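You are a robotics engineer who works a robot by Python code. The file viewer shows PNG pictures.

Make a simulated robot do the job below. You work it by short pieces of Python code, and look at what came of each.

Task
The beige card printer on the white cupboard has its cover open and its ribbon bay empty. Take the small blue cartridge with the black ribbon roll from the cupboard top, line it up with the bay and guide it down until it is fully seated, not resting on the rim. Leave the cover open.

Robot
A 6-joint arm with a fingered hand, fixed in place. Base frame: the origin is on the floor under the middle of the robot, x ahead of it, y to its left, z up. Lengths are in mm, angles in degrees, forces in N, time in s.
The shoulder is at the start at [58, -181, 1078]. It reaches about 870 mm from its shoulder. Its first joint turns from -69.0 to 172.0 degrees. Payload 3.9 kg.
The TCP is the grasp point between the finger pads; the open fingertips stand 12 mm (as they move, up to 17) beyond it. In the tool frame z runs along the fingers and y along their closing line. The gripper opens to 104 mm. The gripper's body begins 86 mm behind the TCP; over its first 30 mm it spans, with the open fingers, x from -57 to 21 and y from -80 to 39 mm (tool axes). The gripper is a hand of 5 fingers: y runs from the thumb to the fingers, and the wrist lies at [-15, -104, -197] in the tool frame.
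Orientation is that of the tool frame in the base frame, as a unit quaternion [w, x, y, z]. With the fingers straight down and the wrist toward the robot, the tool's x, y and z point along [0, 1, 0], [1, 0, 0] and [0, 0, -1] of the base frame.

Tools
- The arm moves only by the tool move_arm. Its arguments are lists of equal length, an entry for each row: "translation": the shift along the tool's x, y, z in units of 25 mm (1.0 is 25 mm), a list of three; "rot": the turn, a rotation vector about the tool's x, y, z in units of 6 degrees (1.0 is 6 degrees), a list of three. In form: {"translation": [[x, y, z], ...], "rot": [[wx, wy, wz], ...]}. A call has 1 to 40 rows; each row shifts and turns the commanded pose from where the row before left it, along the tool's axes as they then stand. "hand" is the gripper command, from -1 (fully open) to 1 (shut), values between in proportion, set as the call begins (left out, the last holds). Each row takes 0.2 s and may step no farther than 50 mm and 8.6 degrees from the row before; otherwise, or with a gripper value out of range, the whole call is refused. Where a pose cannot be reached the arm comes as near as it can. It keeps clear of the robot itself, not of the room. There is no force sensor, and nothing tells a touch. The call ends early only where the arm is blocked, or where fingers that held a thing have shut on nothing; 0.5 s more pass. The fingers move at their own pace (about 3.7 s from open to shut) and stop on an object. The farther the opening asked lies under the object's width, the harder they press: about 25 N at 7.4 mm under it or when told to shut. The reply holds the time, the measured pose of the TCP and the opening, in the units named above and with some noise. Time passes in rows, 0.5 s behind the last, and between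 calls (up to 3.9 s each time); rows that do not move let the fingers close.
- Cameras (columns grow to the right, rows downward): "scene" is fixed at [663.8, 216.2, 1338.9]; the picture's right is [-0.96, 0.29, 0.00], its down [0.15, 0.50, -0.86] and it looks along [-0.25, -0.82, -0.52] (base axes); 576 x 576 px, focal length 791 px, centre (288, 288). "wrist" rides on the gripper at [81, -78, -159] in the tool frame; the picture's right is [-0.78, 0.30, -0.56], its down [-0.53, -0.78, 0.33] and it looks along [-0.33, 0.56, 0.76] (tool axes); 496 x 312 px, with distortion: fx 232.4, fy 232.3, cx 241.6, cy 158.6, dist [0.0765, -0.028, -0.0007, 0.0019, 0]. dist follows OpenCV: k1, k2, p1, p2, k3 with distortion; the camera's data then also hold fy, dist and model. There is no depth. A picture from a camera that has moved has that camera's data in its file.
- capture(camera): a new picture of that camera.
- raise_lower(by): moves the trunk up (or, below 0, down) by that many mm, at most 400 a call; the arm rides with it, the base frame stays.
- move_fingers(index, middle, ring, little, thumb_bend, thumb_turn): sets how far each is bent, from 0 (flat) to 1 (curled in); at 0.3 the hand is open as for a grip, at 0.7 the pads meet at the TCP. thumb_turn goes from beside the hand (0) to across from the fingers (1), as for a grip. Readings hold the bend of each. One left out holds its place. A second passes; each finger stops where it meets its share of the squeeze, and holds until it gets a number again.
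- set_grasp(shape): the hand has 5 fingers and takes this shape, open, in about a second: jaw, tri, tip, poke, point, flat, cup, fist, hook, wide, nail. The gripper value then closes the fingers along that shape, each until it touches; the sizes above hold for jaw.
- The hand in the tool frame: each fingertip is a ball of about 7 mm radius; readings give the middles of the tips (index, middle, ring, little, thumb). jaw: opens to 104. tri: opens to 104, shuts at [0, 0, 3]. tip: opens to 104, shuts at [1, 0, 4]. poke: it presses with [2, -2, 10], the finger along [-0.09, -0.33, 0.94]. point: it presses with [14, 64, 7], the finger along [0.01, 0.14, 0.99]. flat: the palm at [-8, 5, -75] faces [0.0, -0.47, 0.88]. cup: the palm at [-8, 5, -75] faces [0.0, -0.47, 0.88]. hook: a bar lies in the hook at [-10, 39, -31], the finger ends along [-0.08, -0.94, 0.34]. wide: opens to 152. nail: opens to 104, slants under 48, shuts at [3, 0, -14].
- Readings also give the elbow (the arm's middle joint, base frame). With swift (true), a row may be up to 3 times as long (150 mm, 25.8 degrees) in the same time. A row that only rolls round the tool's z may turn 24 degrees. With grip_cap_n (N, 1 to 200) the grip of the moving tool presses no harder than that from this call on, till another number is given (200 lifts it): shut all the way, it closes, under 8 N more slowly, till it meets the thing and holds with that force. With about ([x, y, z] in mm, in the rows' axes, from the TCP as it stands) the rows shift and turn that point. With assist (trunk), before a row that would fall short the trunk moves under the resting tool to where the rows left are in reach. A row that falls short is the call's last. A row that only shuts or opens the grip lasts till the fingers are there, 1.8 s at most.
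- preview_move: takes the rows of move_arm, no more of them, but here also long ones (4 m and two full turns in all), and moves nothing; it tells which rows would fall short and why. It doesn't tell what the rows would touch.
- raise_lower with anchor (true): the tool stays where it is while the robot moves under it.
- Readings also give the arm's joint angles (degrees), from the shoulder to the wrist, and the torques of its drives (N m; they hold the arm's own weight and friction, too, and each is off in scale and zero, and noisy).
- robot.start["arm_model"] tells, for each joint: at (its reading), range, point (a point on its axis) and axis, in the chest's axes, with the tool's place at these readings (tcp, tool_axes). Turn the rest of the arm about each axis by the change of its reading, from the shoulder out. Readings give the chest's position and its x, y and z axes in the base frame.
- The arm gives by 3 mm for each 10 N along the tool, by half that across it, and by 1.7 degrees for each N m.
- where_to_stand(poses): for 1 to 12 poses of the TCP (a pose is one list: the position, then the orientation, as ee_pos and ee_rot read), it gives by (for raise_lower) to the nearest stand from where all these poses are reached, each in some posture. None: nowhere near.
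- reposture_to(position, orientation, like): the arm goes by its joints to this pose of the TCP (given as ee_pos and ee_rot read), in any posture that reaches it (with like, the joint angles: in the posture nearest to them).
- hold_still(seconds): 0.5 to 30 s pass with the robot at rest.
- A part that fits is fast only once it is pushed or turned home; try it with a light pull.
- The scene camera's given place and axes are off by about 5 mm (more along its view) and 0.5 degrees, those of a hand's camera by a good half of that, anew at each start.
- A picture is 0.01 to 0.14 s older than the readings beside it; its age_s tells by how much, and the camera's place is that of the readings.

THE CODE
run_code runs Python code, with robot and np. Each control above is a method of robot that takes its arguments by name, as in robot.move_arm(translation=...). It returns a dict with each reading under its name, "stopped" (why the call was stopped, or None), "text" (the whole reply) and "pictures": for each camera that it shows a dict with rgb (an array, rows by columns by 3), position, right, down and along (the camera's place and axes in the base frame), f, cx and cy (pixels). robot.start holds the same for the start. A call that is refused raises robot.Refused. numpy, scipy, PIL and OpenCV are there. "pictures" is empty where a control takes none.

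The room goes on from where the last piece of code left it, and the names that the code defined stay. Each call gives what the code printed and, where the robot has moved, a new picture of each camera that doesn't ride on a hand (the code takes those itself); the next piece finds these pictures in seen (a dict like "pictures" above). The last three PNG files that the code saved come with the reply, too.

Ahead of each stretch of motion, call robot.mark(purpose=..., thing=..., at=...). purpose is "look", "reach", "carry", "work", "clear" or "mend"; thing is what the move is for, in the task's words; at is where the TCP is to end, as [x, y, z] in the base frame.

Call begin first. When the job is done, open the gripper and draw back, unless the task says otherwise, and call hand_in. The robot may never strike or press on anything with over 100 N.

Request:
begin()

```text
The code runs in /workdir/runs/start0.
time: 0.0
ee_pos: [321.1, -302.4, 1092.2]
ee_rot: [-0.001, 0.707, 0.707, 0.0]
grip_width: 103.6
shape: jaw
bend: [0.3, 0.3, 0.3, 0.3, 0.3, 0.97]
fingertips: [[5.6, 58.4, 2.9], [-11.1, 59.8, 3.9], [-28.3, 59.3, 0.6], [-42.8, 57.3, -18.6], [0.0, -58.9, 1.9]]
joint angles: [57.2, 98.0, 0.0, 124.3, -78.1, 93.5, -146.1]
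joint torques: [4.18, 8.55, 0.11, -2.92, 0.16, -0.58, 0.0]
elbow: [44.6, -509.0, 1130.1]
trunk travel left (down, up): [-192.0, 265.0]
chest position: [19.2, -4.2, 1083.9]
chest axes: [[0.983, 0.0005, -0.1838], [0.0002, 1.0, 0.0037], [0.1838, -0.0037, 0.983]]
at 0 s; pictures: scene
```

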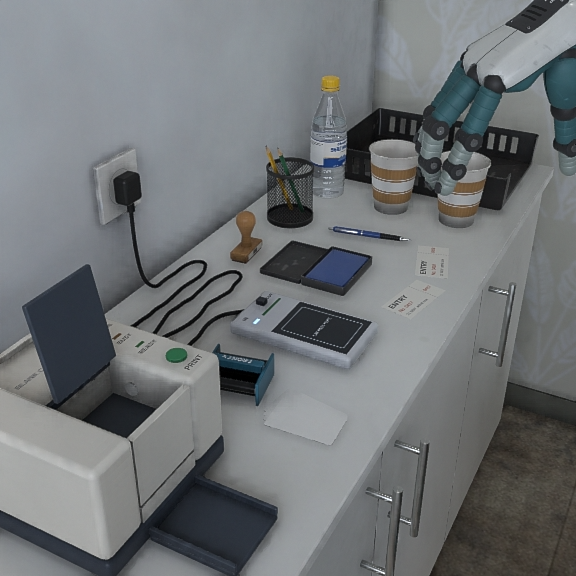

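```python
import numpy as np, cv2
from PIL import Image
print(robot.start.keys())
print(robot.start['arm_model'])
s=robot.capture(camera='scene'); w=robot.capture(camera='wrist')
S0=s['pictures']['scene']; W0=w['pictures']['wrist']
for p in (S0,W0): print({k:v for k,v in p.items() if k!='rgb'})
def crop(p,x0,y0,x1,y1,k,name):
    im=Image.fromarray(p['rgb'] if isinstance(p,dict) else p).crop((x0,y0,x1,y1)).resize(((x1-x0)*k,(y1-y0)*k),Image.BICUBIC); im.save(name)
crop(S0,190,320,310,430,8,'a.png')
crop(S0,0,250,290,576,3,'b.png')
crop(W0,0,0,496,312,2,'c.png')
```

```text
dict_keys(['stopped', 'text', 'time', 'ee_pos', 'ee_rot', 'grip_width', 'shape', 'bend', 'fingertips', 'joint angles', 'joint torques', 'elbow', 'trunk travel left (down, up)', 'chest position', 'chest axes', 'pictures', 'arm_model'])
{'at': [57.18, 98.04, 0.0, 124.27, -78.05, 93.53, -146.13], 'range': [[-66.0, 170.0], [-23.0, 147.0], [0.0, 0.0], [2.0, 144.0], [-164.0, 164.0], [-115.0, 115.0], [-172.0, 172.0]], 'point': [[38.9, -107.6, 1.3], [38.8, -177.3, 1.6], [27.1, -275.6, 9.5], [15.8, -504.8, 52.9], [71.9, -474.9, 132.1], [154.6, -308.5, 240.4], [195.2, -308.7, 203.3]], 'axis': [[-0.0007, -1.0, 0.0036], [-0.5413, -0.0027, -0.8408], [0.0, 0.0, 0.0], [-0.8324, 0.1424, 0.5355], [0.514, 0.5595, 0.6502], [-0.3749, 0.8283, -0.4164], [0.7385, -0.0047, -0.6743]], 'slides': [False, False, False, False, False, False, False], 'tcp': [293.6, -294.7, 65.6], 'tool_axes': [[0.0011, 1.0, -0.0058], [0.9829, 0.0, 0.184], [0.184, -0.0059, -0.9829]]}
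{'position': array([ 663.8,  216.2, 1338.9]), 'right': array([-0.9557,  0.2945,  0.    ]), 'down': array([ 0.1527,  0.4955, -0.8551]), 'along': array([-0.2518, -0.8172, -0.5185]), 'f': 791.3, 'cx': 288.0, 'cy': 288.0, 'age_s': 0.031}
{'position': array([ 244.4, -221.7, 1251.8]), 'right': array([ 0.2981, -0.7766,  0.555 ]), 'down': array([-0.7764, -0.5355, -0.3322]), 'along': array([ 0.5553, -0.3318, -0.7626]), 'f': 232.4, 'cx': 241.6, 'cy': 158.6, 'fy': 232.3, 'dist': array([ 0.0765, -0.028 , -0.0007,  0.0019,  0.    ]), 'model': 'radial', 'age_s': 0.049}
at 0 s; pictures: a.png, b.png, c.png
```

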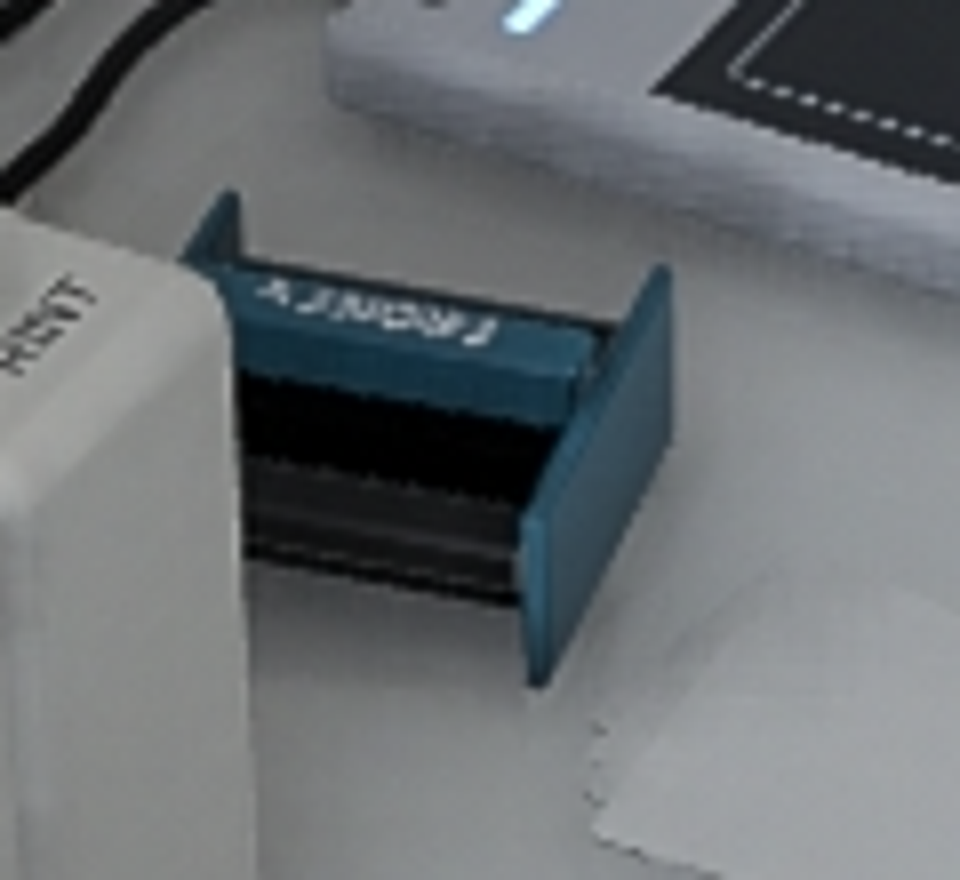

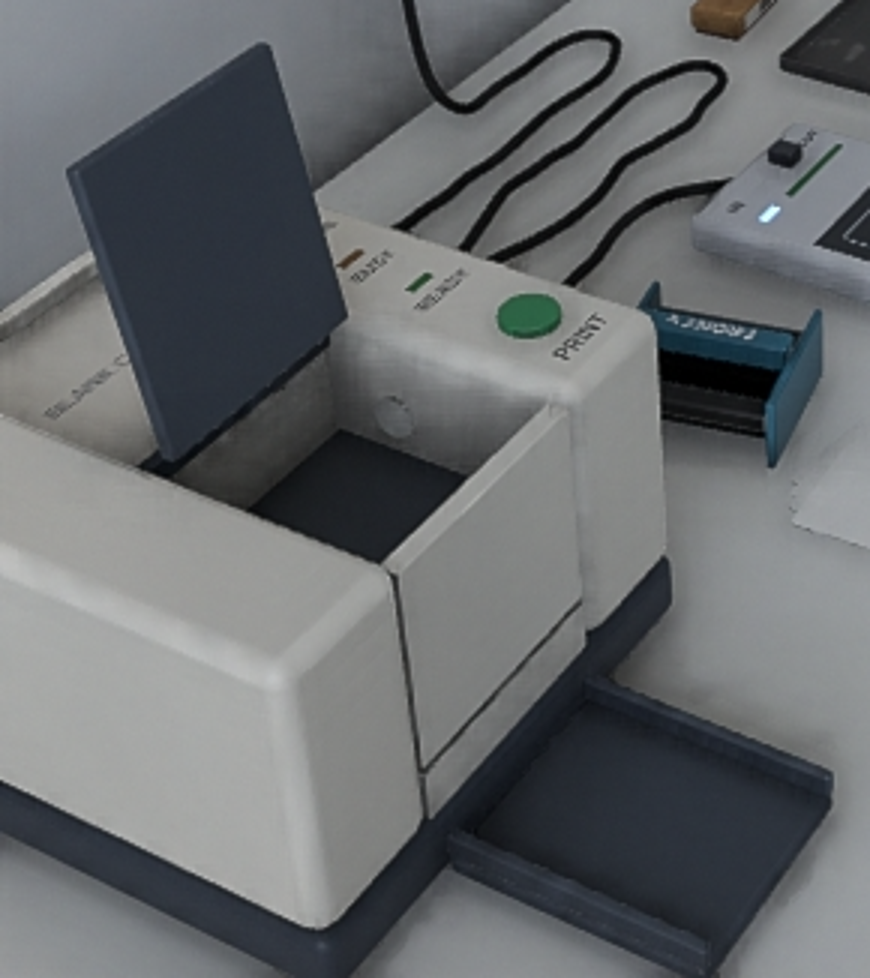

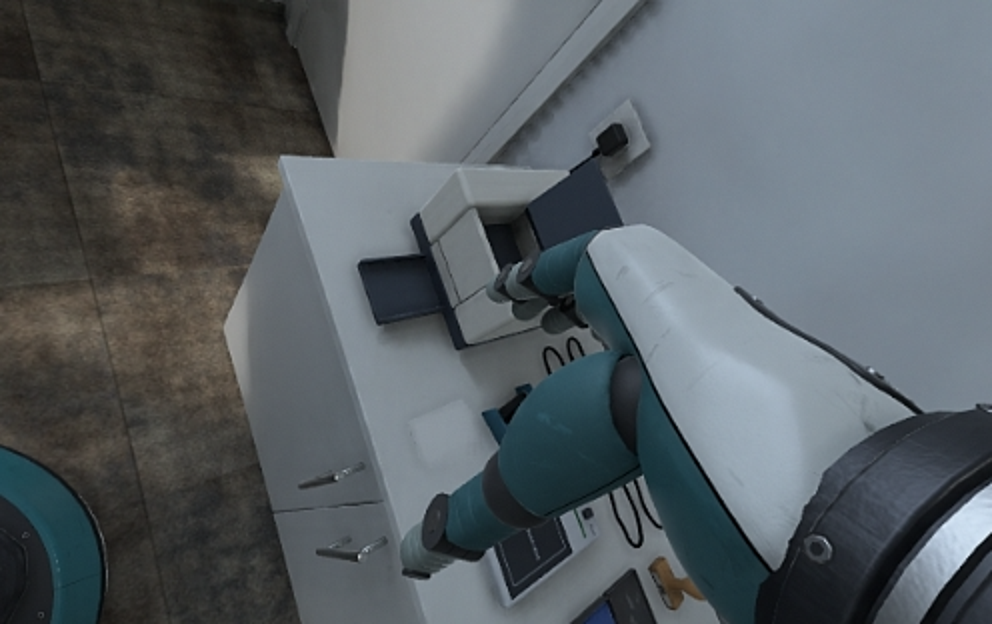

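```python
def avg(cam,n=8):
    ps=[robot.capture(camera=cam)['pictures'][cam] for _ in range(n)]
    p=dict(ps[-1]); p['rgb']=np.clip(np.mean([q['rgb'].astype(float) for q in ps],0),0,255).astype(np.uint8)
    for k in ('position','right','down','along'): p[k]=np.mean([q[k] for q in ps],0)
    return p
from PIL import ImageDraw
def crop(p,x0,y0,x1,y1,k,name,gamma=1.0,pts=None,step=10,lines=None):
    a=(p['rgb'] if isinstance(p,dict) else p).astype(float)
    a=(255*(a/255)**gamma).astype(np.uint8)
    im=Image.fromarray(a).crop((x0,y0,x1,y1)).resize(((x1-x0)*k,(y1-y0)*k),Image.BICUBIC)
    d=ImageDraw.Draw(im)
    for x in range((x0//step+1)*step,x1,step):
        d.line([((x-x0+.5)*k,0),((x-x0+.5)*k,8)],fill=(255,255,0)); d.text(((x-x0+.5)*k-8,9),str(x),fill=(255,255,0))
    for y in range((y0//step+1)*step,y1,step):
        d.line([(0,(y-y0+.5)*k),(8,(y-y0+.5)*k)],fill=(255,255,0)); d.text((10,(y-y0+.5)*k-5),str(y),fill=(255,255,0))
    if pts is not None:
        for u,v in pts:
            X,Y=(u-x0+.5)*k,(v-y0+.5)*k
            d.ellipse([X-2,Y-2,X+2,Y+2],outline=(255,0,0))
    if lines is not None:
        for l in lines:
            d.line([((u-x0+.5)*k,(v-y0+.5)*k) for u,v in l],fill=(255,60,60))
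    im.save(name)
def Kd(p):
    return np.array([[p['f'],0,p['cx']],[0,p.get('fy',p['f']),p['cy']],[0,0,1.]]), np.array(p.get('dist',np.zeros(5)),float)
def Rc(p): return np.array([p['right'],p['down'],p['along']]).T
def ray(p,u,v):
    K,d=Kd(p); x=cv2.undistortPoints(np.array([[[u,v]]],float),K,d)[0,0]
    r=Rc(p)@np.array([x[0],x[1],1]); return np.array(p['position']),r/np.linalg.norm(r)
def proj(p,P):
    K,d=Kd(p); P=np.atleast_2d(np.array(P,float)); X=(P-p['position'])@Rc(p)
    return cv2.projectPoints(X,np.zeros(3),np.zeros(3),K,d)[0][:,0]
def onz(p,u,v,z):
    o,r=ray(p,u,v); return o+r*(z-o[2])/r[2]
def tri(*obs):
    A=np.zeros((3,3));b=np.zeros(3);rs=[]
    for p,u,v in obs:
        o,r=ray(p,u,v);M=np.eye(3)-np.outer(r,r);A+=M;b+=M@o;rs.append((o,M))
    X=np.linalg.solve(A,b); return X.round(1),[round(float(np.linalg.norm(M@(X-o))),1) for o,M in rs]
r=robot.capture(camera='scene');print(r['time'])
S0=avg('scene');W0=avg('wrist')
r=robot.capture(camera='scene');print(r['time'])
crop(W0,170,70,320,240,6,'a.png',0.7)
crop(S0,0,250,290,576,4,'b.png',0.7)
crop(S0,200,335,290,415,12,'c.png',0.55)
```

```text
Traceback (most recent call last):
  File "code2", line 41, in <module>
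    r=robot.capture(camera='scene');print(r['time'])
                                          ~^^^^^^^^
KeyError: 'time'
at 0 s; pictures: none, as the robot has not moved
```

```python
print(r.keys(), r['text'])
S0=avg('scene');W0=avg('wrist')
crop(W0,170,70,320,240,6,'a.png',0.7)
crop(S0,0,250,290,576,4,'b.png',0.7)
crop(S0,200,335,290,415,12,'c.png',0.55)
```

```text
dict_keys(['stopped', 'text', 'taken', 'pictures']) taken
at 0 s; pictures: a.png, b.png, c.png
```

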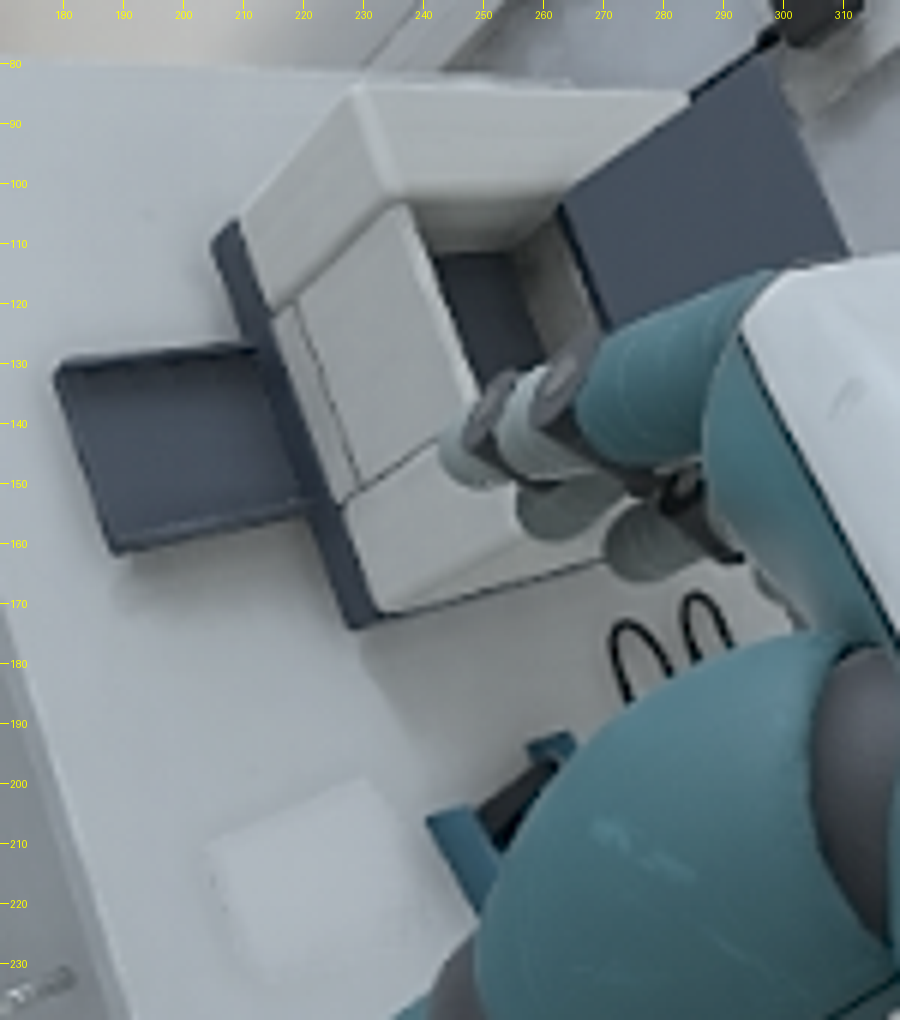

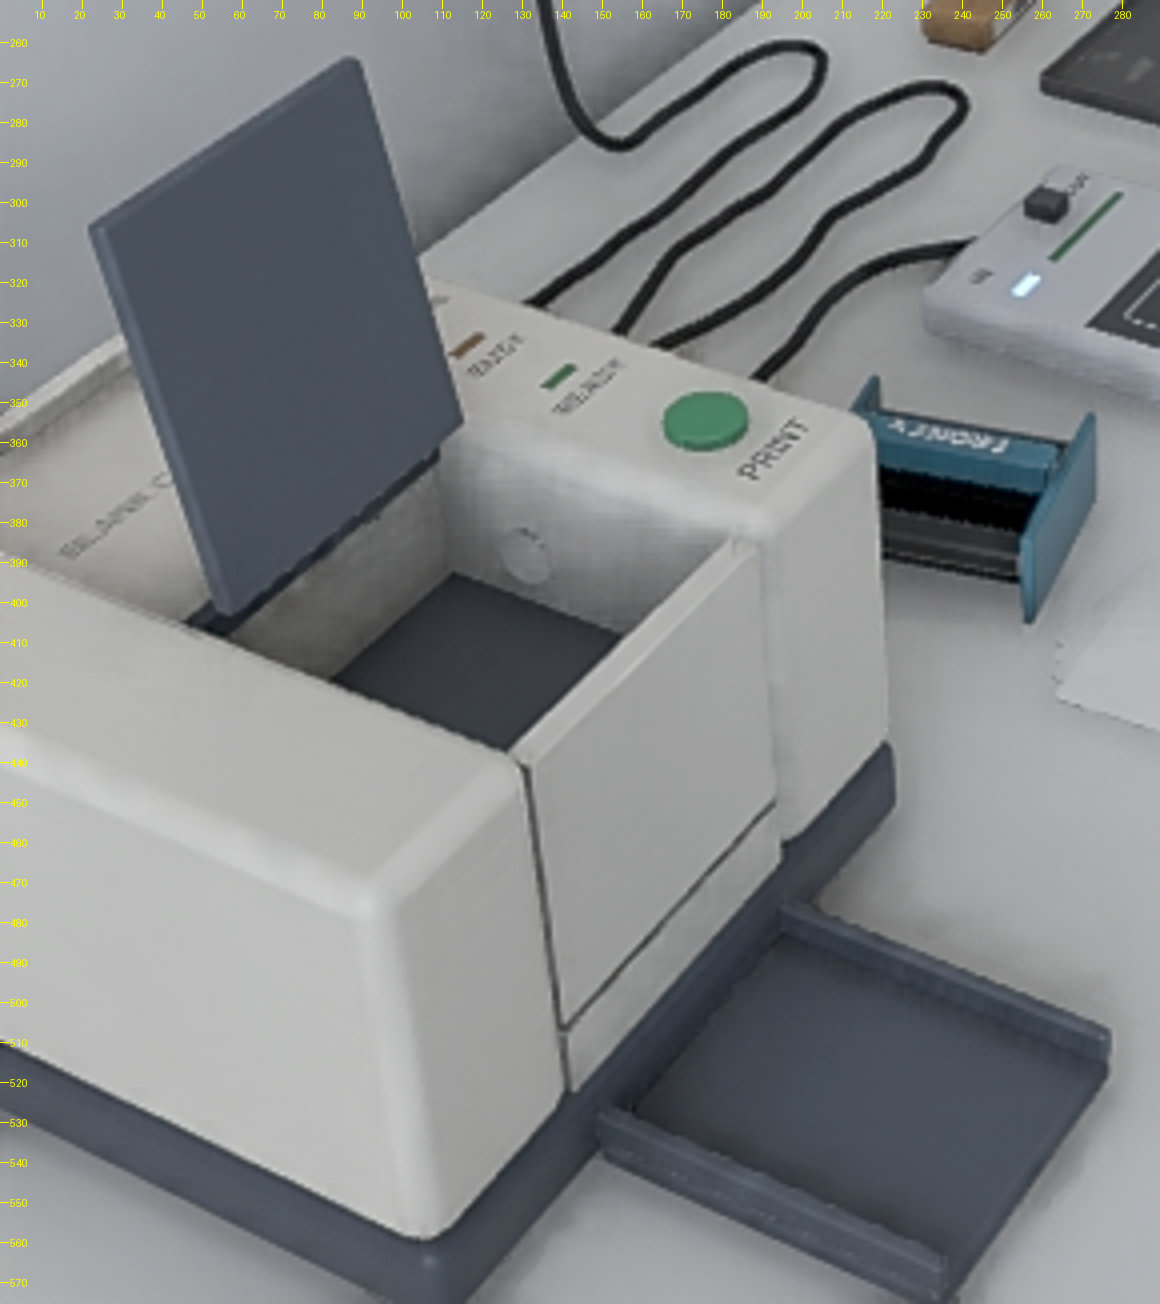

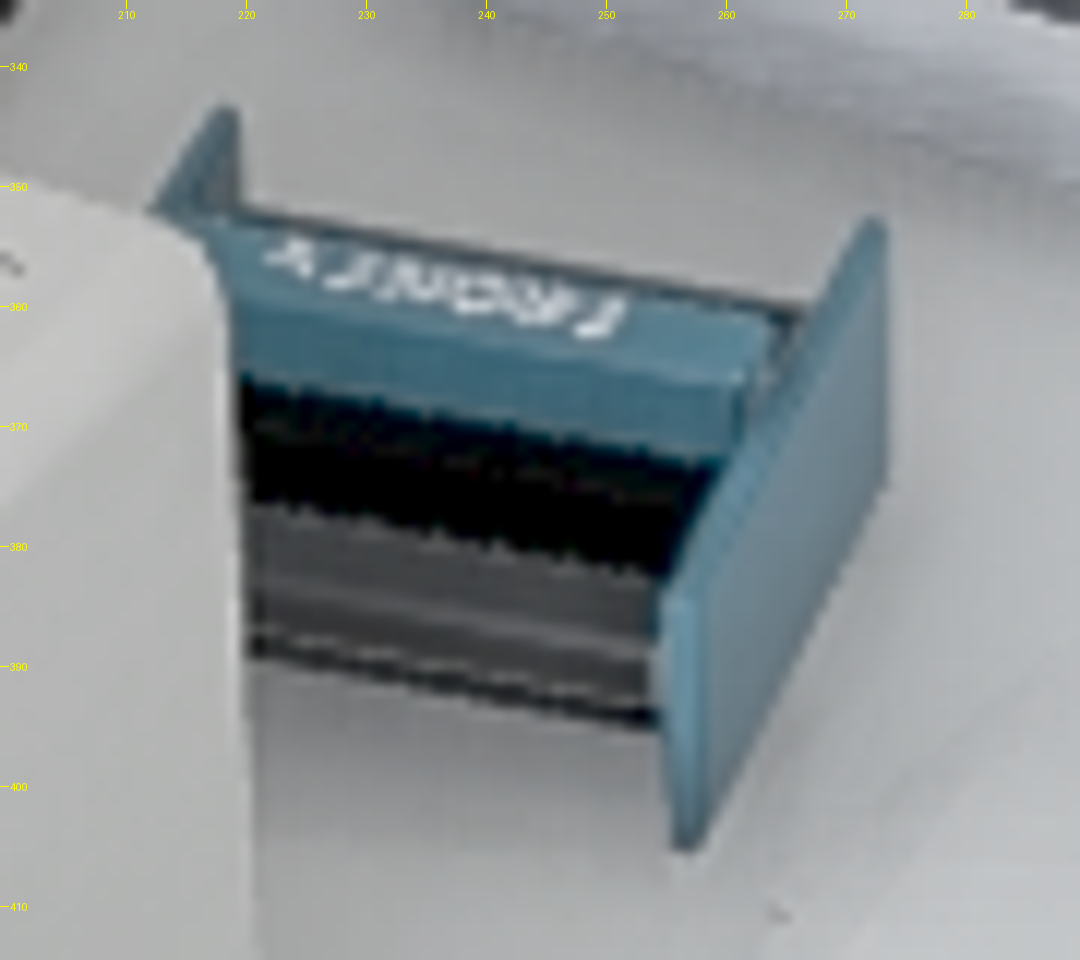

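```python
pairs={'tray+y':((236,576),(178.5,132)),'tray-y bot':((277,517),(188.5,161.5)),
'front top+y':((131,440),(236,103.5)),'slit+y':((140.5,506.5),(219,119.5)),'slit-y':((193,450),(229.5,150.5)),
'cart near bot':((257.5,405),(240.5,206.3)),'cart near top':((257,384),(247,204)),
'cover top+y':((25,307),(297,78)),'cover bot+y':((57,403),(263,102)),
'base -y bot':((223,451),(227.5,174)),'card':((263,424),(230,199))}
for k,(a,b) in pairs.items(): print(k,tri((S0,*a),(W0,*b)))
crop(W0,100,150,380,312,4,'a.png',0.7)
crop(S0,200,190,520,470,3,'b.png',0.7)
```

```text
tray+y (array([ 569.2, -255.7,  744.6]), [1.9, 1.9])
tray-y bot (array([ 514. , -311.9,  744.6]), [2.0, 2.0])
front top+y (array([ 642.1, -322.2,  870.2]), [2.0, 2.0])
slit+y (array([ 641.8, -321.6,  789.3]), [1.9, 1.9])
slit-y (array([ 580.3, -382.8,  787.6]), [1.5, 1.5])
cart near bot (array([ 485.6, -489. ,  739.1]), [2.2, 2.2])
cart near top (array([ 485.6, -488.2,  770.7]), [1.8, 1.8])
cover top+y (array([ 711.5, -394.3,  977.4]), [2.5, 2.5])
cover bot+y (array([ 699.9, -382.6,  877.3]), [1.3, 1.3])
base -y bot (array([ 543.4, -418.2,  745.2]), [2.0, 2.0])
card (array([ 488.4, -453.7,  739.3]), [1.5, 1.5])
at 0 s; pictures: a.png, b.png
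```

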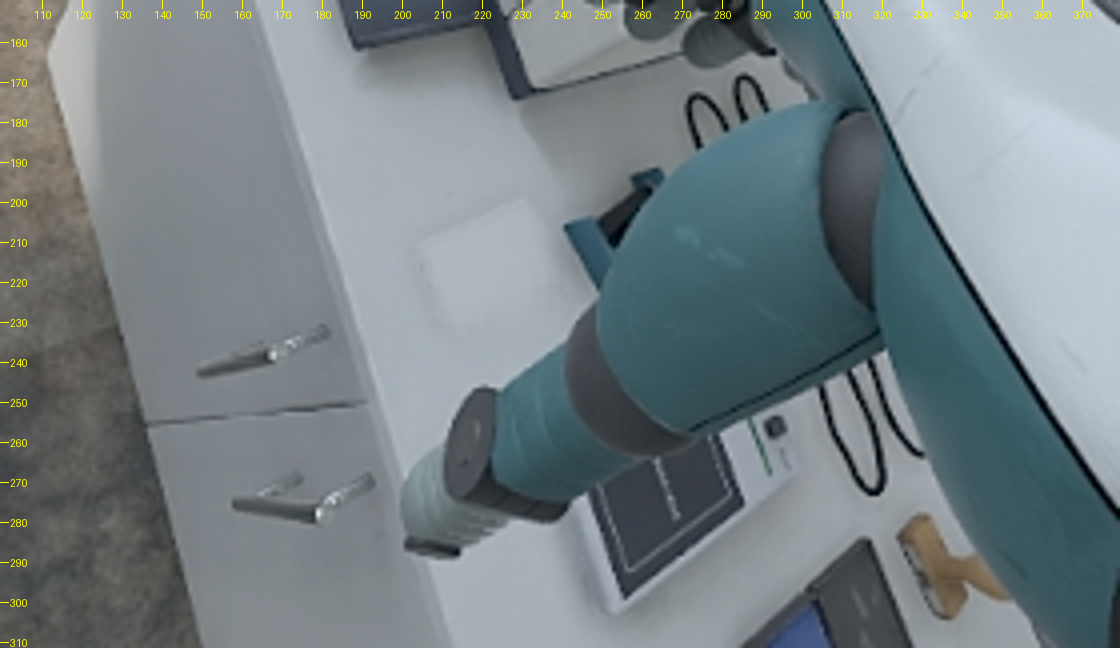

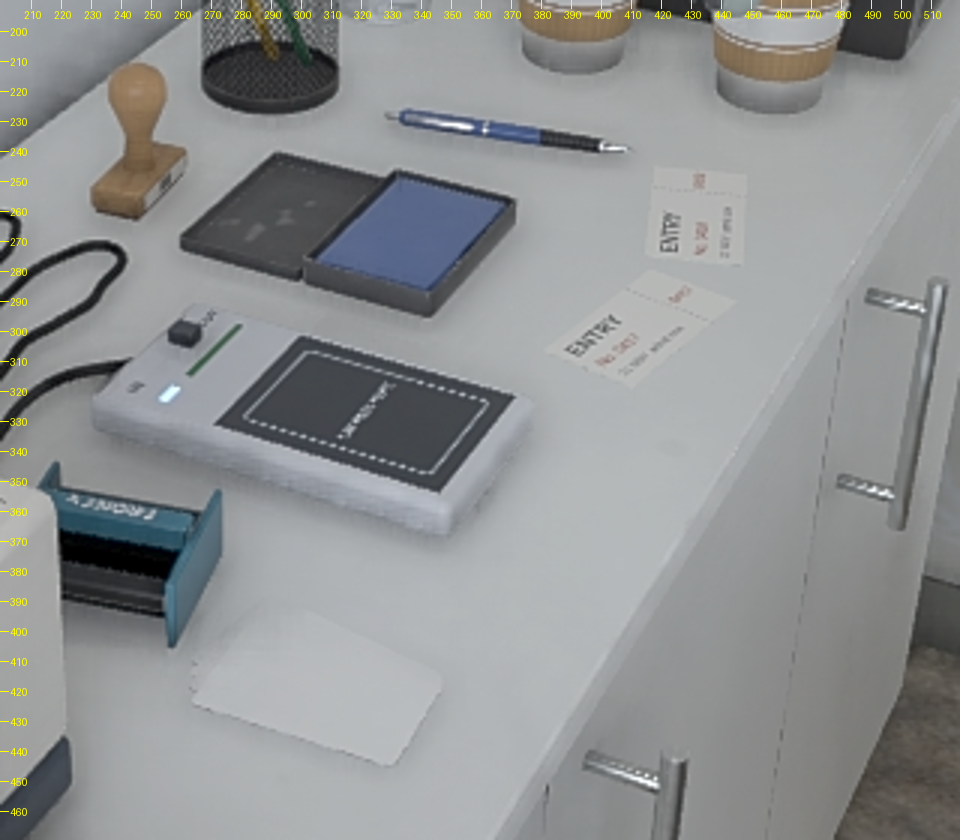

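```python
np.set_printoptions(suppress=True,precision=1)
A=onz(S0,256.5,384,771);B=onz(S0,272.3,352.7,771);C=onz(S0,218.3,343.3,771)
print(A,B,C,np.linalg.norm(A-B),np.linalg.norm(C-B),np.degrees(np.arctan2(*(B-A)[[1,0]])),np.degrees(np.arctan2(*(C-B)[[1,0]])))
print(onz(S0,257.5,405,739),onz(S0,273.5,375,739))
print('centre',(A+C)/2)
for z in (771,776,780,784,788):
    print(z,onz(S0,261.3,366,z),onz(S0,263.8,361,z),onz(S0,217,353,z))
print('bay')
for nm,(u,v) in {'front in +':(126,437),'front out +':(132,440.5),'front in -':(182,383.5),'front out -':(188,387),'back -':(109,363)}.items(): print(nm,onz(S0,u,v,870))
for z in (820,825,830,835,840): print(z,onz(S0,113,392.5,z))
def topview(p,z,x0,x1,y0,y1,k,name=None,gamma=.6):
    # picture: right = +x, up = +y
    xs=np.arange(x0,x1,1/k);ys=np.arange(y1,y0,-1/k)
    X,Y=np.meshgrid(xs,ys);P=np.stack([X.ravel(),Y.ravel(),np.full(X.size,z)],1)
    uv=proj(p,P).reshape(*X.shape,2).astype(np.float32)
    im=cv2.remap(p['rgb'],uv[...,0],uv[...,1],cv2.INTER_CUBIC)
    im=(255*(im/255)**gamma).astype(np.uint8)
    if name: Image.fromarray(im).save(name)
    return im
im=topview(S0,784,430,560,-610,-470,7); Image.fromarray(im).rotate(30,Image.BICUBIC).save('a.png')
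topview(S0,870,540,760,-500,-280,4,'b.png');
crop(S0,40,345,200,450,7,'c.png',0.7)
```

```text
[ 485.6 -485.5  771. ] [ 451.1 -539.   771. ] [ 509.7 -577.8  771. ] 63.71597401484765 70.2169998675846 -122.77165890169678 -33.52888270073153
[ 484.8 -486.3  739. ] [ 450.8 -536.1  739. ]
centre [ 497.6 -531.6  771. ]
771 [ 471.1 -517.   771. ] [ 465.6 -525.8  771. ] [ 515.7 -558.3  771. ]
776 [ 472.8 -510.6  776. ] [ 467.4 -519.2  776. ] [ 517.  -551.5  776. ]
780 [ 474.2 -505.4  780. ] [ 468.7 -514.   780. ] [ 518.1 -546.   780. ]
784 [ 475.5 -500.3  784. ] [ 470.1 -508.8  784. ] [ 519.1 -540.6  784. ]
788 [ 476.9 -495.1  788. ] [ 471.5 -503.6  788. ] [ 520.2 -535.1  788. ]
bay
front in + [ 644.9 -324.9  870. ]
front out + [ 640.5 -318.9  870. ]
front in - [ 584.3 -384.8  870. ]
front out - [ 579.9 -377.9  870. ]
back - [ 647.3 -438.3  870. ]
820 [ 647.1 -455.1  820. ]
825 [ 647.3 -448.6  825. ]
830 [ 647.5 -442.2  830. ]
835 [ 647.6 -435.7  835. ]
840 [ 647.8 -429.2  840. ]
at 0 s; pictures: a.png, b.png, c.png
```

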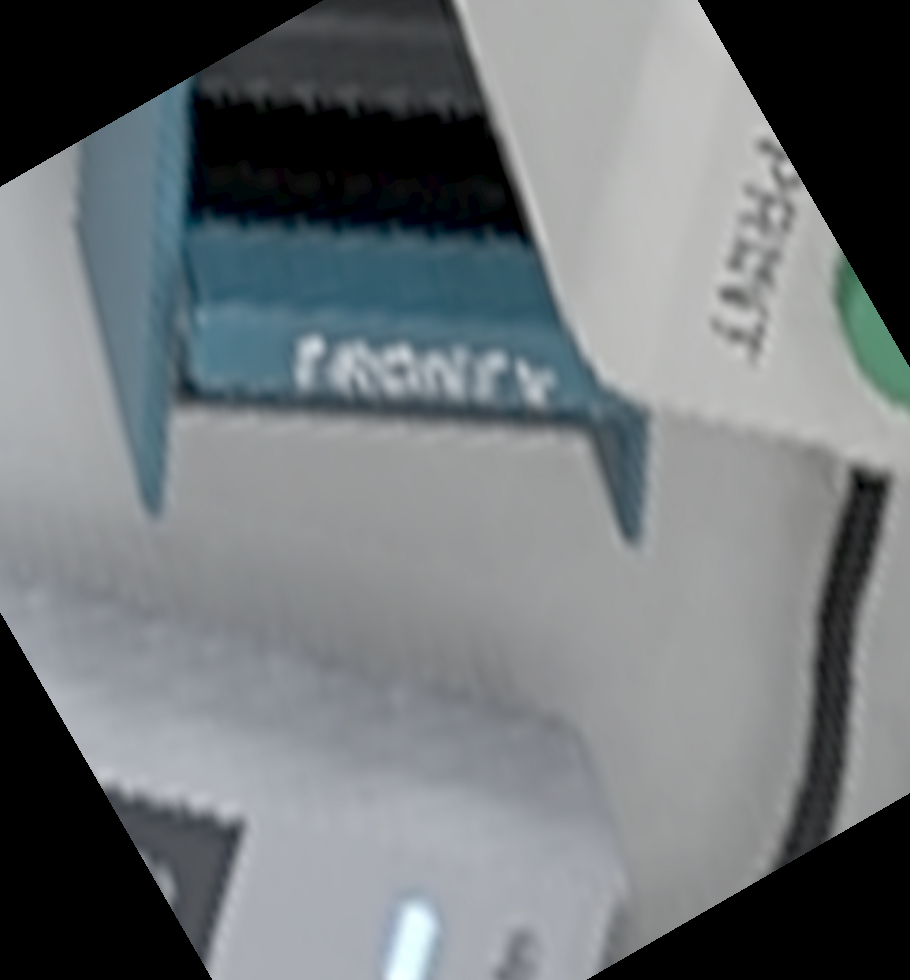

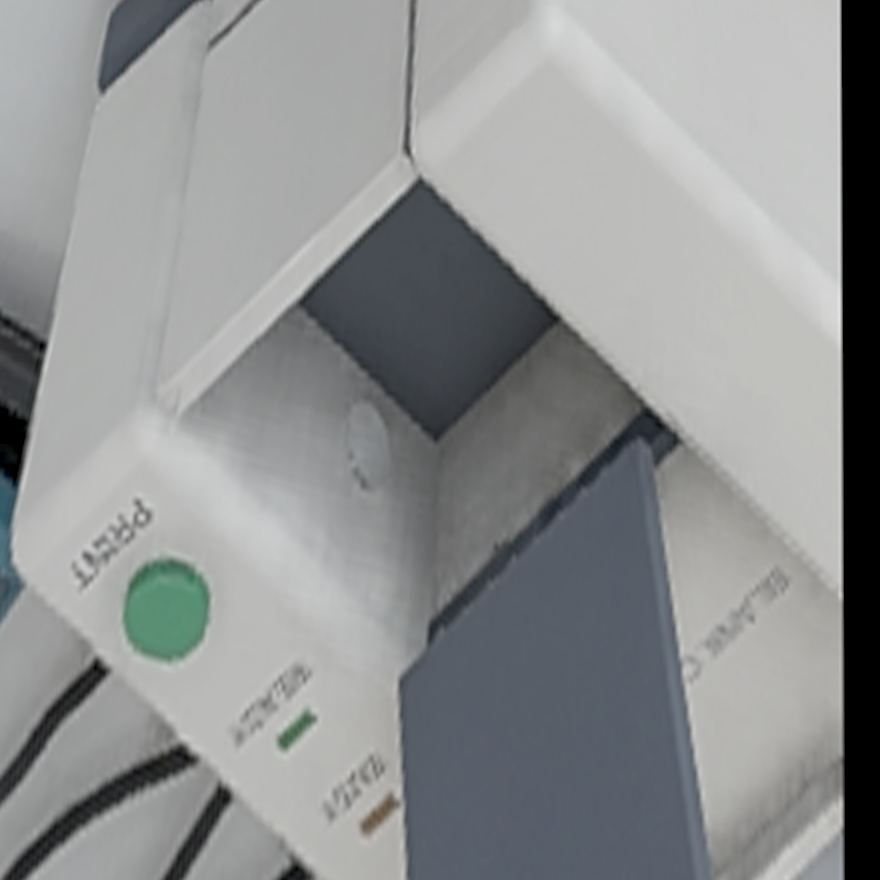

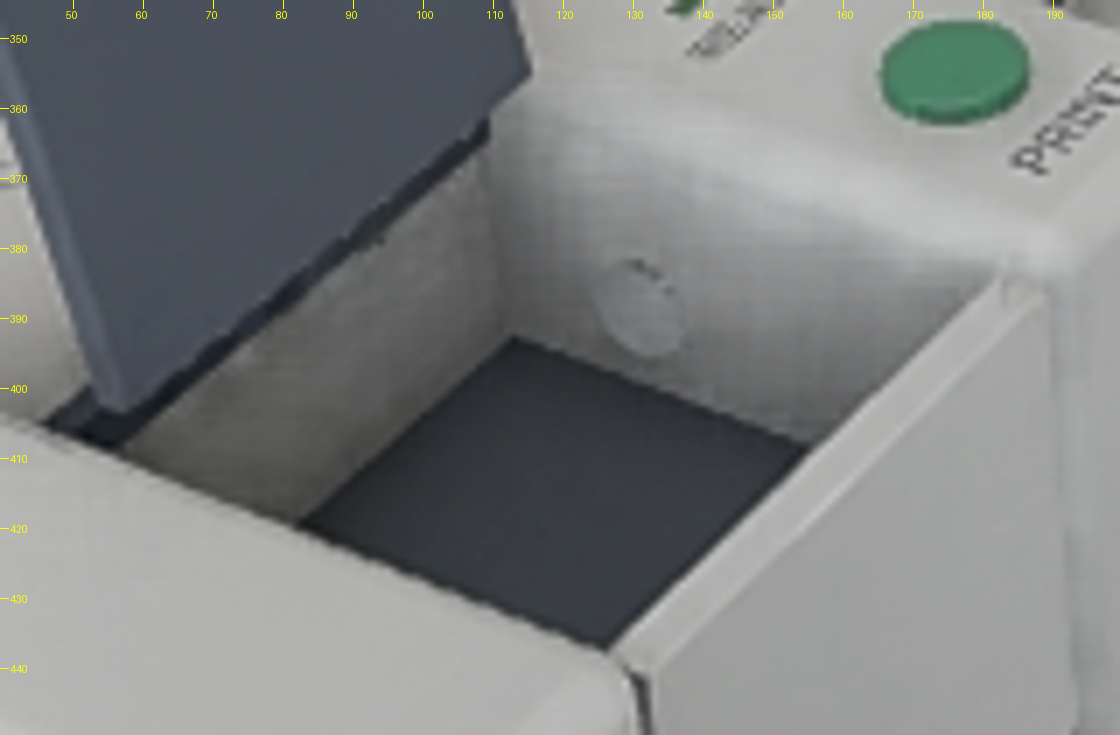

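```python
from scipy.spatial.transform import Rotation as Rot, Slerp
def q2R(q): return Rot.from_quat([q[1],q[2],q[3],q[0]]).as_matrix()
def R2q(R): x=Rot.from_matrix(R).as_quat(); return [float(x[3]),float(x[0]),float(x[1]),float(x[2])]
def Ryaw(yaw,tilt=0):
    a=np.radians(yaw); y=np.array([np.cos(a),np.sin(a),0]); z=np.array([0,0,-1.]); R=np.array([np.cross(y,z),y,z]).T
    return R@Rot.from_rotvec([-np.radians(tilt),0,0]).as_matrix()   # tilt>0: tool z leans to the finger side, the hand body to the thumb side
def rows(p0,R0,poses):
    T=[];W=[]
    for p,R in poses:
        T.append((R0.T@(np.array(p)-p0)/25).tolist()); W.append((np.degrees(Rot.from_matrix(R0.T@R).as_rotvec())/6).tolist()); p0,R0=np.array(p,float),R
    return dict(translation=T,rot=W)
cp=np.array(robot.start['ee_pos'],float); cR=q2R(robot.start['ee_rot'])
print(Ryaw(0,10)[:,2])
for tilt in (0,8):
    pick=(np.array([497.6,-531.6,776]),Ryaw(57,tilt)); pre=(pick[0]+[0,0,100],pick[1]); up=(pick[0]+[0,0,150],pick[1])
    pl=(np.array([645,-380,866.]),Ryaw(-45,tilt)); over=(pl[0]+[0,0,70],pl[1])
    print(robot.preview_move(**rows(cp,cR,[pre,pick,up,over,pl]))['text'])
    print(robot.where_to_stand(poses=[list(map(float,p))+R2q(R) for p,R in (pre,pick,up,over,pl)])['text'])
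```

```text
[ 0.2  0.  -1. ]
would fall short: row 1, 2, 3, 4, 5 (row 1: the arm can't take that pose from this posture; short by 356.0 mm and 56.0 degrees; another posture of the arm reaches the last pose; with assist the robot looks for a place from which the rows are in reach)
fingertips at the last pose, as now bent (base frame): [[691.0, -415.0, 866.0], [680.0, -428.0, 865.0], [668.0, -440.0, 869.0], [656.0, -449.0, 888.0], [604.0, -336.0, 867.0]]
by: 0.0
would fall short: row 1, 2, 3, 4, 5 (row 1: the arm can't take that pose from this posture; short by 357.0 mm and 57.0 degrees; another posture of the arm reaches the last pose; with assist the robot looks for a place from which the rows are in reach)
fingertips at the last pose, as now bent (base frame): [[691.0, -415.0, 874.0], [680.0, -428.0, 873.0], [667.0, -439.0, 877.0], [653.0, -447.0, 896.0], [605.0, -337.0, 858.0]]
by: -100.0
at 0 s; pictures: scene
```

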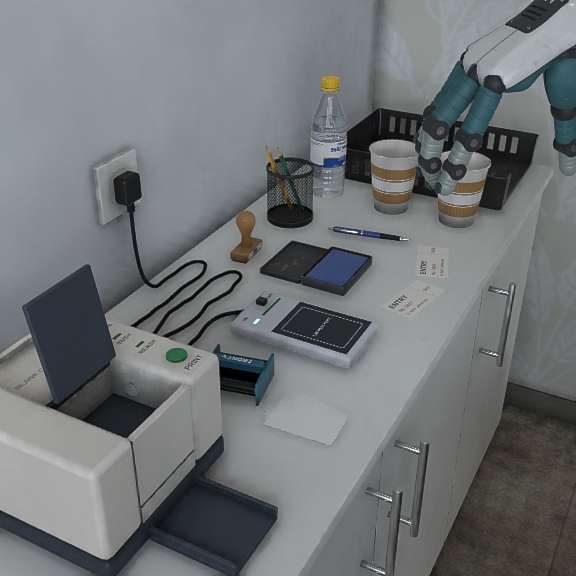

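```python
from scipy.optimize import least_squares
AM=robot.start['arm_model']; q_at=np.array(AM['at']); rng=np.array(AM['range']); PT=np.array(AM['point']); AX=np.array(AM['axis'])
ch_p=np.array(robot.start['chest position']); ch_R=np.array(robot.start['chest axes']).T
J=[0,1,3,4,5,6]
def fk(q,dz=0,chp=None,chR=None,full=False):
    chp=ch_p+[0,0,dz] if chp is None else chp; chR=ch_R if chR is None else chR
    R=np.eye(3);t=np.zeros(3);pts=[]
    for qi,i in zip(q,J):
        pts.append(chR@(R@PT[i]+t)+chp)
        Ri=Rot.from_rotvec(AX[i]/np.linalg.norm(AX[i])*np.radians(qi-q_at[i])).as_matrix()
        t=t+R@(PT[i]-Ri@PT[i]);R=R@Ri
    p=chR@(R@np.array(AM['tcp'])+t)+chp; Rt=chR@R@np.array(AM['tool_axes']).T
    return (p,Rt,pts) if full else (p,Rt)
def ik(p,R,q0,bounded=True,**kw):
    def f(q):
        a,b=fk(q,**kw); return np.r_[a-p,np.degrees(Rot.from_matrix(b.T@R).as_rotvec())*3]
    s=least_squares(f,np.clip(q0,rng[J,0]+.01,rng[J,1]-.01) if bounded else q0,bounds=(rng[J,0],rng[J,1]) if bounded else (-np.inf,np.inf),max_nfev=40)
    return s.x,np.linalg.norm(s.fun)
def allik(p,R,n=25,**kw):
    out=[];g=np.random.default_rng(0)
    for i in range(n):
        q,e=ik(p,R,g.uniform(rng[J,0],rng[J,1]),**kw)
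        if e<1 and not any(np.abs(q-o).max()<3 for o in out): out.append(q)
    return out
print(fk(q_at[J],full=True))
for nm,p,yaw in [('pick',[497.6,-531.6,776],57),('pickup',[497.6,-531.6,926],57),('place',[645,-380,866.],-45),('pickB',[497.6,-531.6,776],-123),('placeB',[645,-380,866.],135)]:
    for dz in (0,-100):
        print(nm,dz,[ (q.round(0), fk(q,dz=dz,full=True)[2][2].round(0)) for q in allik(np.array(p),Ryaw(yaw),n=14,dz=dz)])
```

```text
(array([ 319.8, -299. , 1093.3]), array([[ 0.,  1.,  0.],
       [ 1., -0., -0.],
       [-0.,  0., -1.]]), [array([  57.7, -111.8, 1077.6]), array([  57.6, -181.5, 1077.7]), array([  44.4, -509.2, 1131.1]), array([ 114.1, -479.6, 1198.8]), array([ 215.3, -313.5, 1290.7]), array([ 248.4, -313.6, 1246.7])])
pick 0 [(array([  51.,   55.,   36., -105.,   96.,   84.]), array([ 205., -451.,  951.])), (array([-58., 120.,  53.,  17.,  64.,  58.]), array([ 223., -467., 1112.])), (array([ -59.,  133.,   43., -157.,  -70., -111.]), array([ 279., -424., 1127.])), (array([ 46.,  54.,  64.,  80., -98., -70.]), array([ 195., -449.,  935.]))]
pick -100 [(array([  61.,   58.,   41., -108.,  106.,   92.]), array([ 213., -461.,  886.])), (array([-40., 117.,  54.,   0.,  71.,  71.]), array([ 194., -475., 1052.])), (array([  55.,   57.,   68.,   82., -107.,  -62.]), array([ 206., -458.,  870.]))]
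pickup 0 [(array([  69.,   57.,   41., -112.,  111.,   94.]), array([ 225., -461., 1009.])), (array([  63.,   56.,   68.,   80., -114.,  -59.]), array([ 223., -456.,  990.])), (array([-34., 118.,  52.,  -4.,  76.,  76.]), array([ 188., -473., 1169.]))]
pickup -100 [(array([-28., 123.,  43.,  -4.,  88.,  82.]), array([ 193., -460., 1099.]))]
place 0 [(array([ 59.,  11.,  79., -15., -97.,  33.]), array([ 320., -244.,  883.]))]
place -100 [(array([  71.,   11.,   76.,  -17., -106.,   28.]), array([ 356., -243.,  844.]))]
pickB 0 [(array([-54., 143.,  59., -59.,  67., -59.]), array([ 310., -380., 1164.]))]
pickB -100 [(array([-40., 142.,  62., -63.,  77., -63.]), array([ 279., -385., 1120.]))]
placeB 0 []
placeB -100 []
at 0 s; pictures: none, as the robot has not moved
```

```python
AXn=AX/np.maximum(np.linalg.norm(AX,axis=1,keepdims=True),1e-9)
SK=[np.array([[0,-a[2],a[1]],[a[2],0,-a[0]],[-a[1],a[0],0]]) for a in AXn]; SK2=[k@k for k in SK]
TCP=np.array(AM['tcp']);TA=Rot.from_matrix(np.array(AM['tool_axes']).T).as_matrix(); ch_R=Rot.from_matrix(ch_R).as_matrix()
def fkJ(q,chp,chR):
    R=chR.copy();t=chp.copy();P=[];A=[]
    for qi,i in zip(q,J):
        P.append(R@PT[i]+t);A.append(R@AXn[i])
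        a=np.radians(qi-q_at[i]);Ri=np.eye(3)+np.sin(a)*SK[i]+(1-np.cos(a))*SK2[i]
        t=t+R@(PT[i]-Ri@PT[i]);R=R@Ri
    p=R@TCP+t;P=np.array(P);A=np.array(A)
    return p,R@TA,np.vstack([np.cross(A,p-P).T,A.T*200]),P
def ik(p,R,q0,dz=0,chp=None,chR=None,it=60):
    chp=ch_p+[0,0,dz] if chp is None else chp; chR=ch_R if chR is None else chR
    q=np.array(q0,float)
    for k in range(it):
        a,b,Jm,_=fkJ(q,chp,chR); e=np.r_[p-a,cv2.Rodrigues(R@b.T)[0].ravel()*200]
        n=np.linalg.norm(e)
        if n<.05: break
        d=np.linalg.solve(Jm.T@Jm+np.eye(6)*(4+n*5),Jm.T@e); d*=min(1,.5/np.abs(d).max()); q+=np.degrees(d)
    return q,n
lo,hi=rng[J,0],rng[J,1]
def margin(q): return np.minimum(q-lo,hi-q).min()
def allik(p,R,n=80,**kw):
    out=[];g=np.random.default_rng(0)
    for i in range(n):
        q,e=ik(np.array(p,float),R,g.uniform(lo,hi),**kw); q=(q+180)%360-180
        if e<.5 and margin(q)>-15 and not any(np.abs(q-o).max()<3 for o in out): out.append(q)
    return out
def interp(a,b,n):
    s=Slerp([0,1],Rot.from_matrix([a[1],b[1]])); return [(np.array(a[0])+(np.array(b[0])-a[0])*t,s(t).as_matrix()) for t in np.linspace(0,1,n+1)[1:]]
def follow(q,poses,**kw):
    Q=[];E=[]
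    for p,R in poses:
        q,e=ik(p,R,q,**kw);Q.append(q);E.append(e)
    return np.array(Q),np.array(E)
print('start',[q.round(0) for q in allik(cp,cR)])
for tilt in (0,10,20):
  pick=(np.array([497.6,-531.6,776]),Ryaw(57,tilt)); up=(pick[0]+[0,0,155],pick[1])
  pl=(np.array([645,-380,866.]),Ryaw(-45,tilt)); over=(pl[0]+[0,0,65],pl[1])
  for dz in (0,):
    print('tilt',tilt,'dz',dz,'place',[q.round(0) for q in allik(*pl,dz=dz)])
    for q in allik(*pick,dz=dz):
        Q,E=follow(q,interp(pick,up,8)+interp(up,over,25)+interp(over,pl,4),dz=dz)
        print('  ',q.round(0),'->',Q[-1].round(0),'err',E.max().round(1),'margin',round(min(map(margin,Q)),0))
```

```text
start [array([  67.,   82.,  124.,  -86.,  111., -144.]), array([  60.,   93.,  124.,  -81.,   99., -146.])]
tilt 0 dz 0 place [array([  59.,   28.,   82., -178.,  100., -150.]), array([ 59.,  11.,  79., -15., -97.,  33.]), array([ -41.,  156.,   71.,  -60.,   32., -112.]), array([-39., 159.,  95.,  85., -28., 111.])]
   [  51.   55.   36. -105.   96.   84.] -> [  59.   28.   82. -178.  100.  210.] err 0.0 margin -38.0
   [-58. 120.  53.  17.  64.  58.] -> [-41. 156.  71. -60.  32. 248.] err 0.0 margin -76.0
   [ 46.  54.  64.  80. -98. -70.] -> [ 59.  11.  79. -15. -97.  33.] err 0.0 margin 0.0
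   [ -59.  133.   43. -157.  -70. -111.] -> [ -39.  159.   95. -275.  -28.  111.] err 0.0 margin -111.0
tilt 10 dz 0 place [array([  52.,   28.,   91.,  176.,   95., -148.]), array([ 53.,   9.,  85., -22., -90.,  33.]), array([-40., 161.,  78., -84.,  30., -85.]), array([-38., 156., 101.,  58., -36., 135.])]
   [ 53.  54.  27. -97.  97.  77.] -> [  52.   28.   91. -184.   95.  212.] err 0.0 margin -40.0
   [-65. 120.  49.  31.  73.  50.] -> [-40. 161.  78. -84.  30. 275.] err 0.0 margin -103.0
   [ 46.  56.  57.  91. -96. -76.] -> [ 53.   9.  85. -22. -90.  33.] err 0.0 margin 6.0
   [ -68.  131.   32. -143.  -82. -115.] -> [ -38.  156.  101. -302.  -36.  135.] err 0.0 margin -149.0
tilt 20 dz 0 place [array([  47.,   27.,   98.,  170.,   89., -146.]), array([ 47.,   7.,  90., -30., -81.,  35.]), array([-40., 156., 105.,  43., -47., 148.])]
   [ 60.  54.  11. -95. 100.  67.] -> [  47.   27.   98. -190.   89.  214.] err 0.0 margin -42.0
   [  88.   50.   -3.   63.  -99. -109.] -> [130.  14. -64.  89.  31. -76.] err 15.6 margin -84.0
   [-76. 121.  42.  47.  85.  45.] -> [ -41.  167.   84. -107.   35.  304.] err 0.0 margin -132.0
   [ 49.  56.  47.  99. -97. -84.] -> [-40. 156. 105.  43. -47. 148.] err 2.1 margin -9.0
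   [  79.   54.  -12. -112.   97.   55.] -> [130.  14. -64.  89.  31. -76.] err 14.7 margin -90.0
at 0 s; pictures: none, as the robot has not moved
```

```python
print('wall',onz(S0,104,314,739),onz(S0,187,252,739),'front edge',onz(S0,380,455,739),onz(S0,510,230,739))
for tilt in (3,5,7):
  pick=(np.array([497.6,-531.6,776]),Ryaw(57,tilt)); up=(pick[0]+[0,0,152],pick[1])
  pl=(np.array([645,-380,866.]),Ryaw(-45,tilt)); over=(pl[0]+[0,0,62],pl[1])
  Q,E=follow([46,54,64,80,-98,-70],interp(pick,up,8)+interp(up,over,25)+interp(over,pl,4)); print(tilt,Q.min(0),Q.max(0),Q[:,4].argmin())
pre=(np.array([497.6,-531.6,890]),Ryaw(57,5))
q1,e=ik(*pre,[46,54,64,80,-98,-70]);print(q1,e)
for t in np.linspace(0,1,11):
    q=q_at[J]+(q1-q_at[J])*t; p,R,_,P=fkJ(q,ch_p,ch_R); print(round(t,1),p,'z',R[:,2],'cam',p+R@[81,-78,-159],'elbow',P[2],'wrist',P[4])
```

```text
wall [ 636.9 -738.   739. ] [ 492.7 -881.2  739. ] front edge [ 380. -366.  739.] [ -35.2 -798.4  739. ]
3 [  46.6   10.3   64.   -17.9 -112.4  -69.8] [ 64.3  60.1  98.4  85.8 -89.9  32.9] 7
5 [  44.9    9.9   62.8  -19.2 -111.2  -70.8] [ 63.1  62.1 100.3  88.2 -85.6  33. ] 7
7 [  42.1    9.5   61.5  -20.5 -110.   -72. ] [ 61.9  64.3 102.   90.7 -81.   33.1] 7
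[  56.    58.8   66.4   87.6 -106.3  -62.3] 0.004323463428113669
0.0 [ 319.8 -299.  1093.3] z [ 0. -0. -1.] cam [ 241.8 -217.6 1252.1] elbow [  44.4 -509.2 1131.1] wrist [ 215.3 -313.5 1290.6]
0.1 [ 340.7 -216.9 1170.6] z [ 0.1  0.5 -0.8] cam [ 240.4 -241.3 1335.7] elbow [  60.8 -511.6 1115.6] wrist [ 223.5 -344.  1312.6]
0.2 [ 347.  -192.  1294.7] z [ 0.1  0.9 -0.4] cam [ 244.7 -312.6 1408.3] elbow [  77.3 -512.4 1100. ] wrist [ 235.2 -382.8 1328.5]
0.3 [ 355.4 -250.4 1422.8] z [0.  1.  0.3] cam [ 261.5 -420.  1441.3] elbow [  93.7 -511.7 1084.3] wrist [ 251.  -427.9 1335.4]
0.4 [ 380.2 -382.4 1502.1] z [0.  0.6 0.8] cam [ 291.5 -534.2 1418.2] elbow [ 110.  -509.5 1068.6] wrist [ 271.1 -476.5 1330.8]
0.5 [ 425.5 -544.5 1494.5] z [ 0.1 -0.   1. ] cam [ 328.1 -621.4 1344.3] elbow [ 126.1 -505.7 1053. ] wrist [ 295.4 -524.7 1313.5]
0.6 [ 482.1 -678.5 1396. ] z [ 0.3 -0.6  0.7] cam [ 361.  -660.4 1244.6] elbow [ 141.9 -500.4 1037.5] wrist [ 323.1 -568.6 1283.3]
0.7 [ 531.6 -739.4 1238.9] z [ 0.4 -0.9  0.2] cam [ 381.5 -652.1 1150.7] elbow [ 157.3 -493.6 1022.3] wrist [ 353.2 -604.4 1241.8]
0.8 [ 555.3 -715.3 1075.3] z [ 0.5 -0.8 -0.4] cam [ 387.5 -616.9 1085.5] elbow [ 172.3 -485.3 1007.3] wrist [ 384.3 -629.4 1191.3]
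0.9 [ 542.9 -630.7  952.1] z [ 0.3 -0.4 -0.9] cam [ 384.  -581.3 1053.3] elbow [ 186.8 -475.6  992.8] wrist [ 415.  -641.9 1135.4]
1.0 [ 497.6 -531.6  890. ] z [ 0.   0.1 -1. ] cam [ 379.8 -564.3 1041.6] elbow [ 200.7 -464.5  978.6] wrist [ 444.1 -641.4 1077.5]
at 0 s; pictures: none, as the robot has not moved
```

```python
for p in ([420,-480,985],[400,-470,960],[430,-500,960]):
  for yaw in (20,40,57):
    for tilt in (5,20):
        q,e=ik(np.array(p,float),Ryaw(yaw,tilt),q1); print(p,yaw,tilt,q.round(0),round(e,1),round(margin(q)), np.linalg.svd(fkJ(q,ch_p,ch_R)[2])[1][-1].round(0))
robot.mark(purpose='reach',thing='blue ribbon cartridge',at=[497.6,-531.6,776])
r=robot.set_grasp(shape='tri'); print(r['text'])
S1=avg('scene',4);W1=avg('wrist',4)
crop(S1,390,0,576,220,4,'a.png',.7);crop(W1,0,0,496,312,2,'b.png',.7,step=50)
```

```text
[420, -480, 985] 20 5 [ 25. 101. 111. 107. -65.  -1.] 73.9 33 10.0
[420, -480, 985] 20 20 [ 37.  80. 110.  91. -72.   1.] 117.8 34 17.0
[420, -480, 985] 40 5 [ 21. 106. 101. 126. -63. -32.] 57.0 38 12.0
[420, -480, 985] 40 20 [  9. 114.  83. 160. -61. -63.] 83.2 4 22.0
[420, -480, 985] 57 5 [ 31.  92.  92. 125. -85. -50.] 13.9 30 8.0
[420, -480, 985] 57 20 [ 28.  91.  85. 138. -79. -61.] 40.9 26 12.0
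[400, -470, 960] 20 5 [ 42.  73. 109.  89. -97.   2.] 84.8 18 27.0
[400, -470, 960] 20 20 [ 32.  81. 114.  90. -70.   3.] 135.3 30 14.0
[400, -470, 960] 40 5 [ 17. 106. 105. 124. -61. -29.] 76.9 39 12.0
[400, -470, 960] 40 20 [  4. 115.  84. 163. -62. -66.] 101.8 1 23.0
[400, -470, 960] 57 5 [  9. 114.  94. 147. -64. -62.] 54.7 17 22.0
[400, -470, 960] 57 20 [ 31.  84.  89. 129. -82. -54.] 67.7 33 23.0
[430, -500, 960] 20 5 [ 20.  99. 106. 108. -63.  -7.] 71.2 38 8.0
[430, -500, 960] 20 20 [ 27.  88. 101. 101. -58. -11.] 105.3 43 8.0
[430, -500, 960] 40 5 [  9. 112.  93. 138. -57. -45.] 51.1 26 19.0
[430, -500, 960] 40 20 [  3. 112.  78. 164. -60. -70.] 73.2 0 19.0
[430, -500, 960] 57 5 [ 22.  96.  86. 132. -80. -60.] 0.8 32 2.0
[430, -500, 960] 57 20 [ 21.  94.  78. 144. -79. -70.] 17.3 20 8.0
time: 0.9
ee_pos: [321.5, -302.9, 1092.0]
ee_rot: [-0.002, 0.707, 0.707, 0.0]
grip_width: 102.4
shape: tri
bend: [0.31, 0.3, 0.92, 0.92, 0.3, 0.97]
fingertips: [[8.5, 57.7, 3.2], [-8.8, 58.9, 3.7], [-24.9, -7.2, -50.5], [-35.8, -9.0, -55.3], [0.0, -58.9, 1.9]]
joint angles: [56.9, 98.6, 0.0, 124.3, -77.7, 93.0, -146.1]
joint torques: [4.23, 8.36, 0.16, -3.31, 0.15, -0.59, -0.02]
elbow: [44.5, -506.9, 1132.4]
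trunk travel left (down, up): [-192.0, 265.0]
chest position: [19.2, -4.2, 1084.0]
chest axes: [[0.983, 0.0007, -0.1837], [0.0, 1.0, 0.0037], [0.1837, -0.0036, 0.983]]
at 1 s; pictures: scene, a.png, b.png
```

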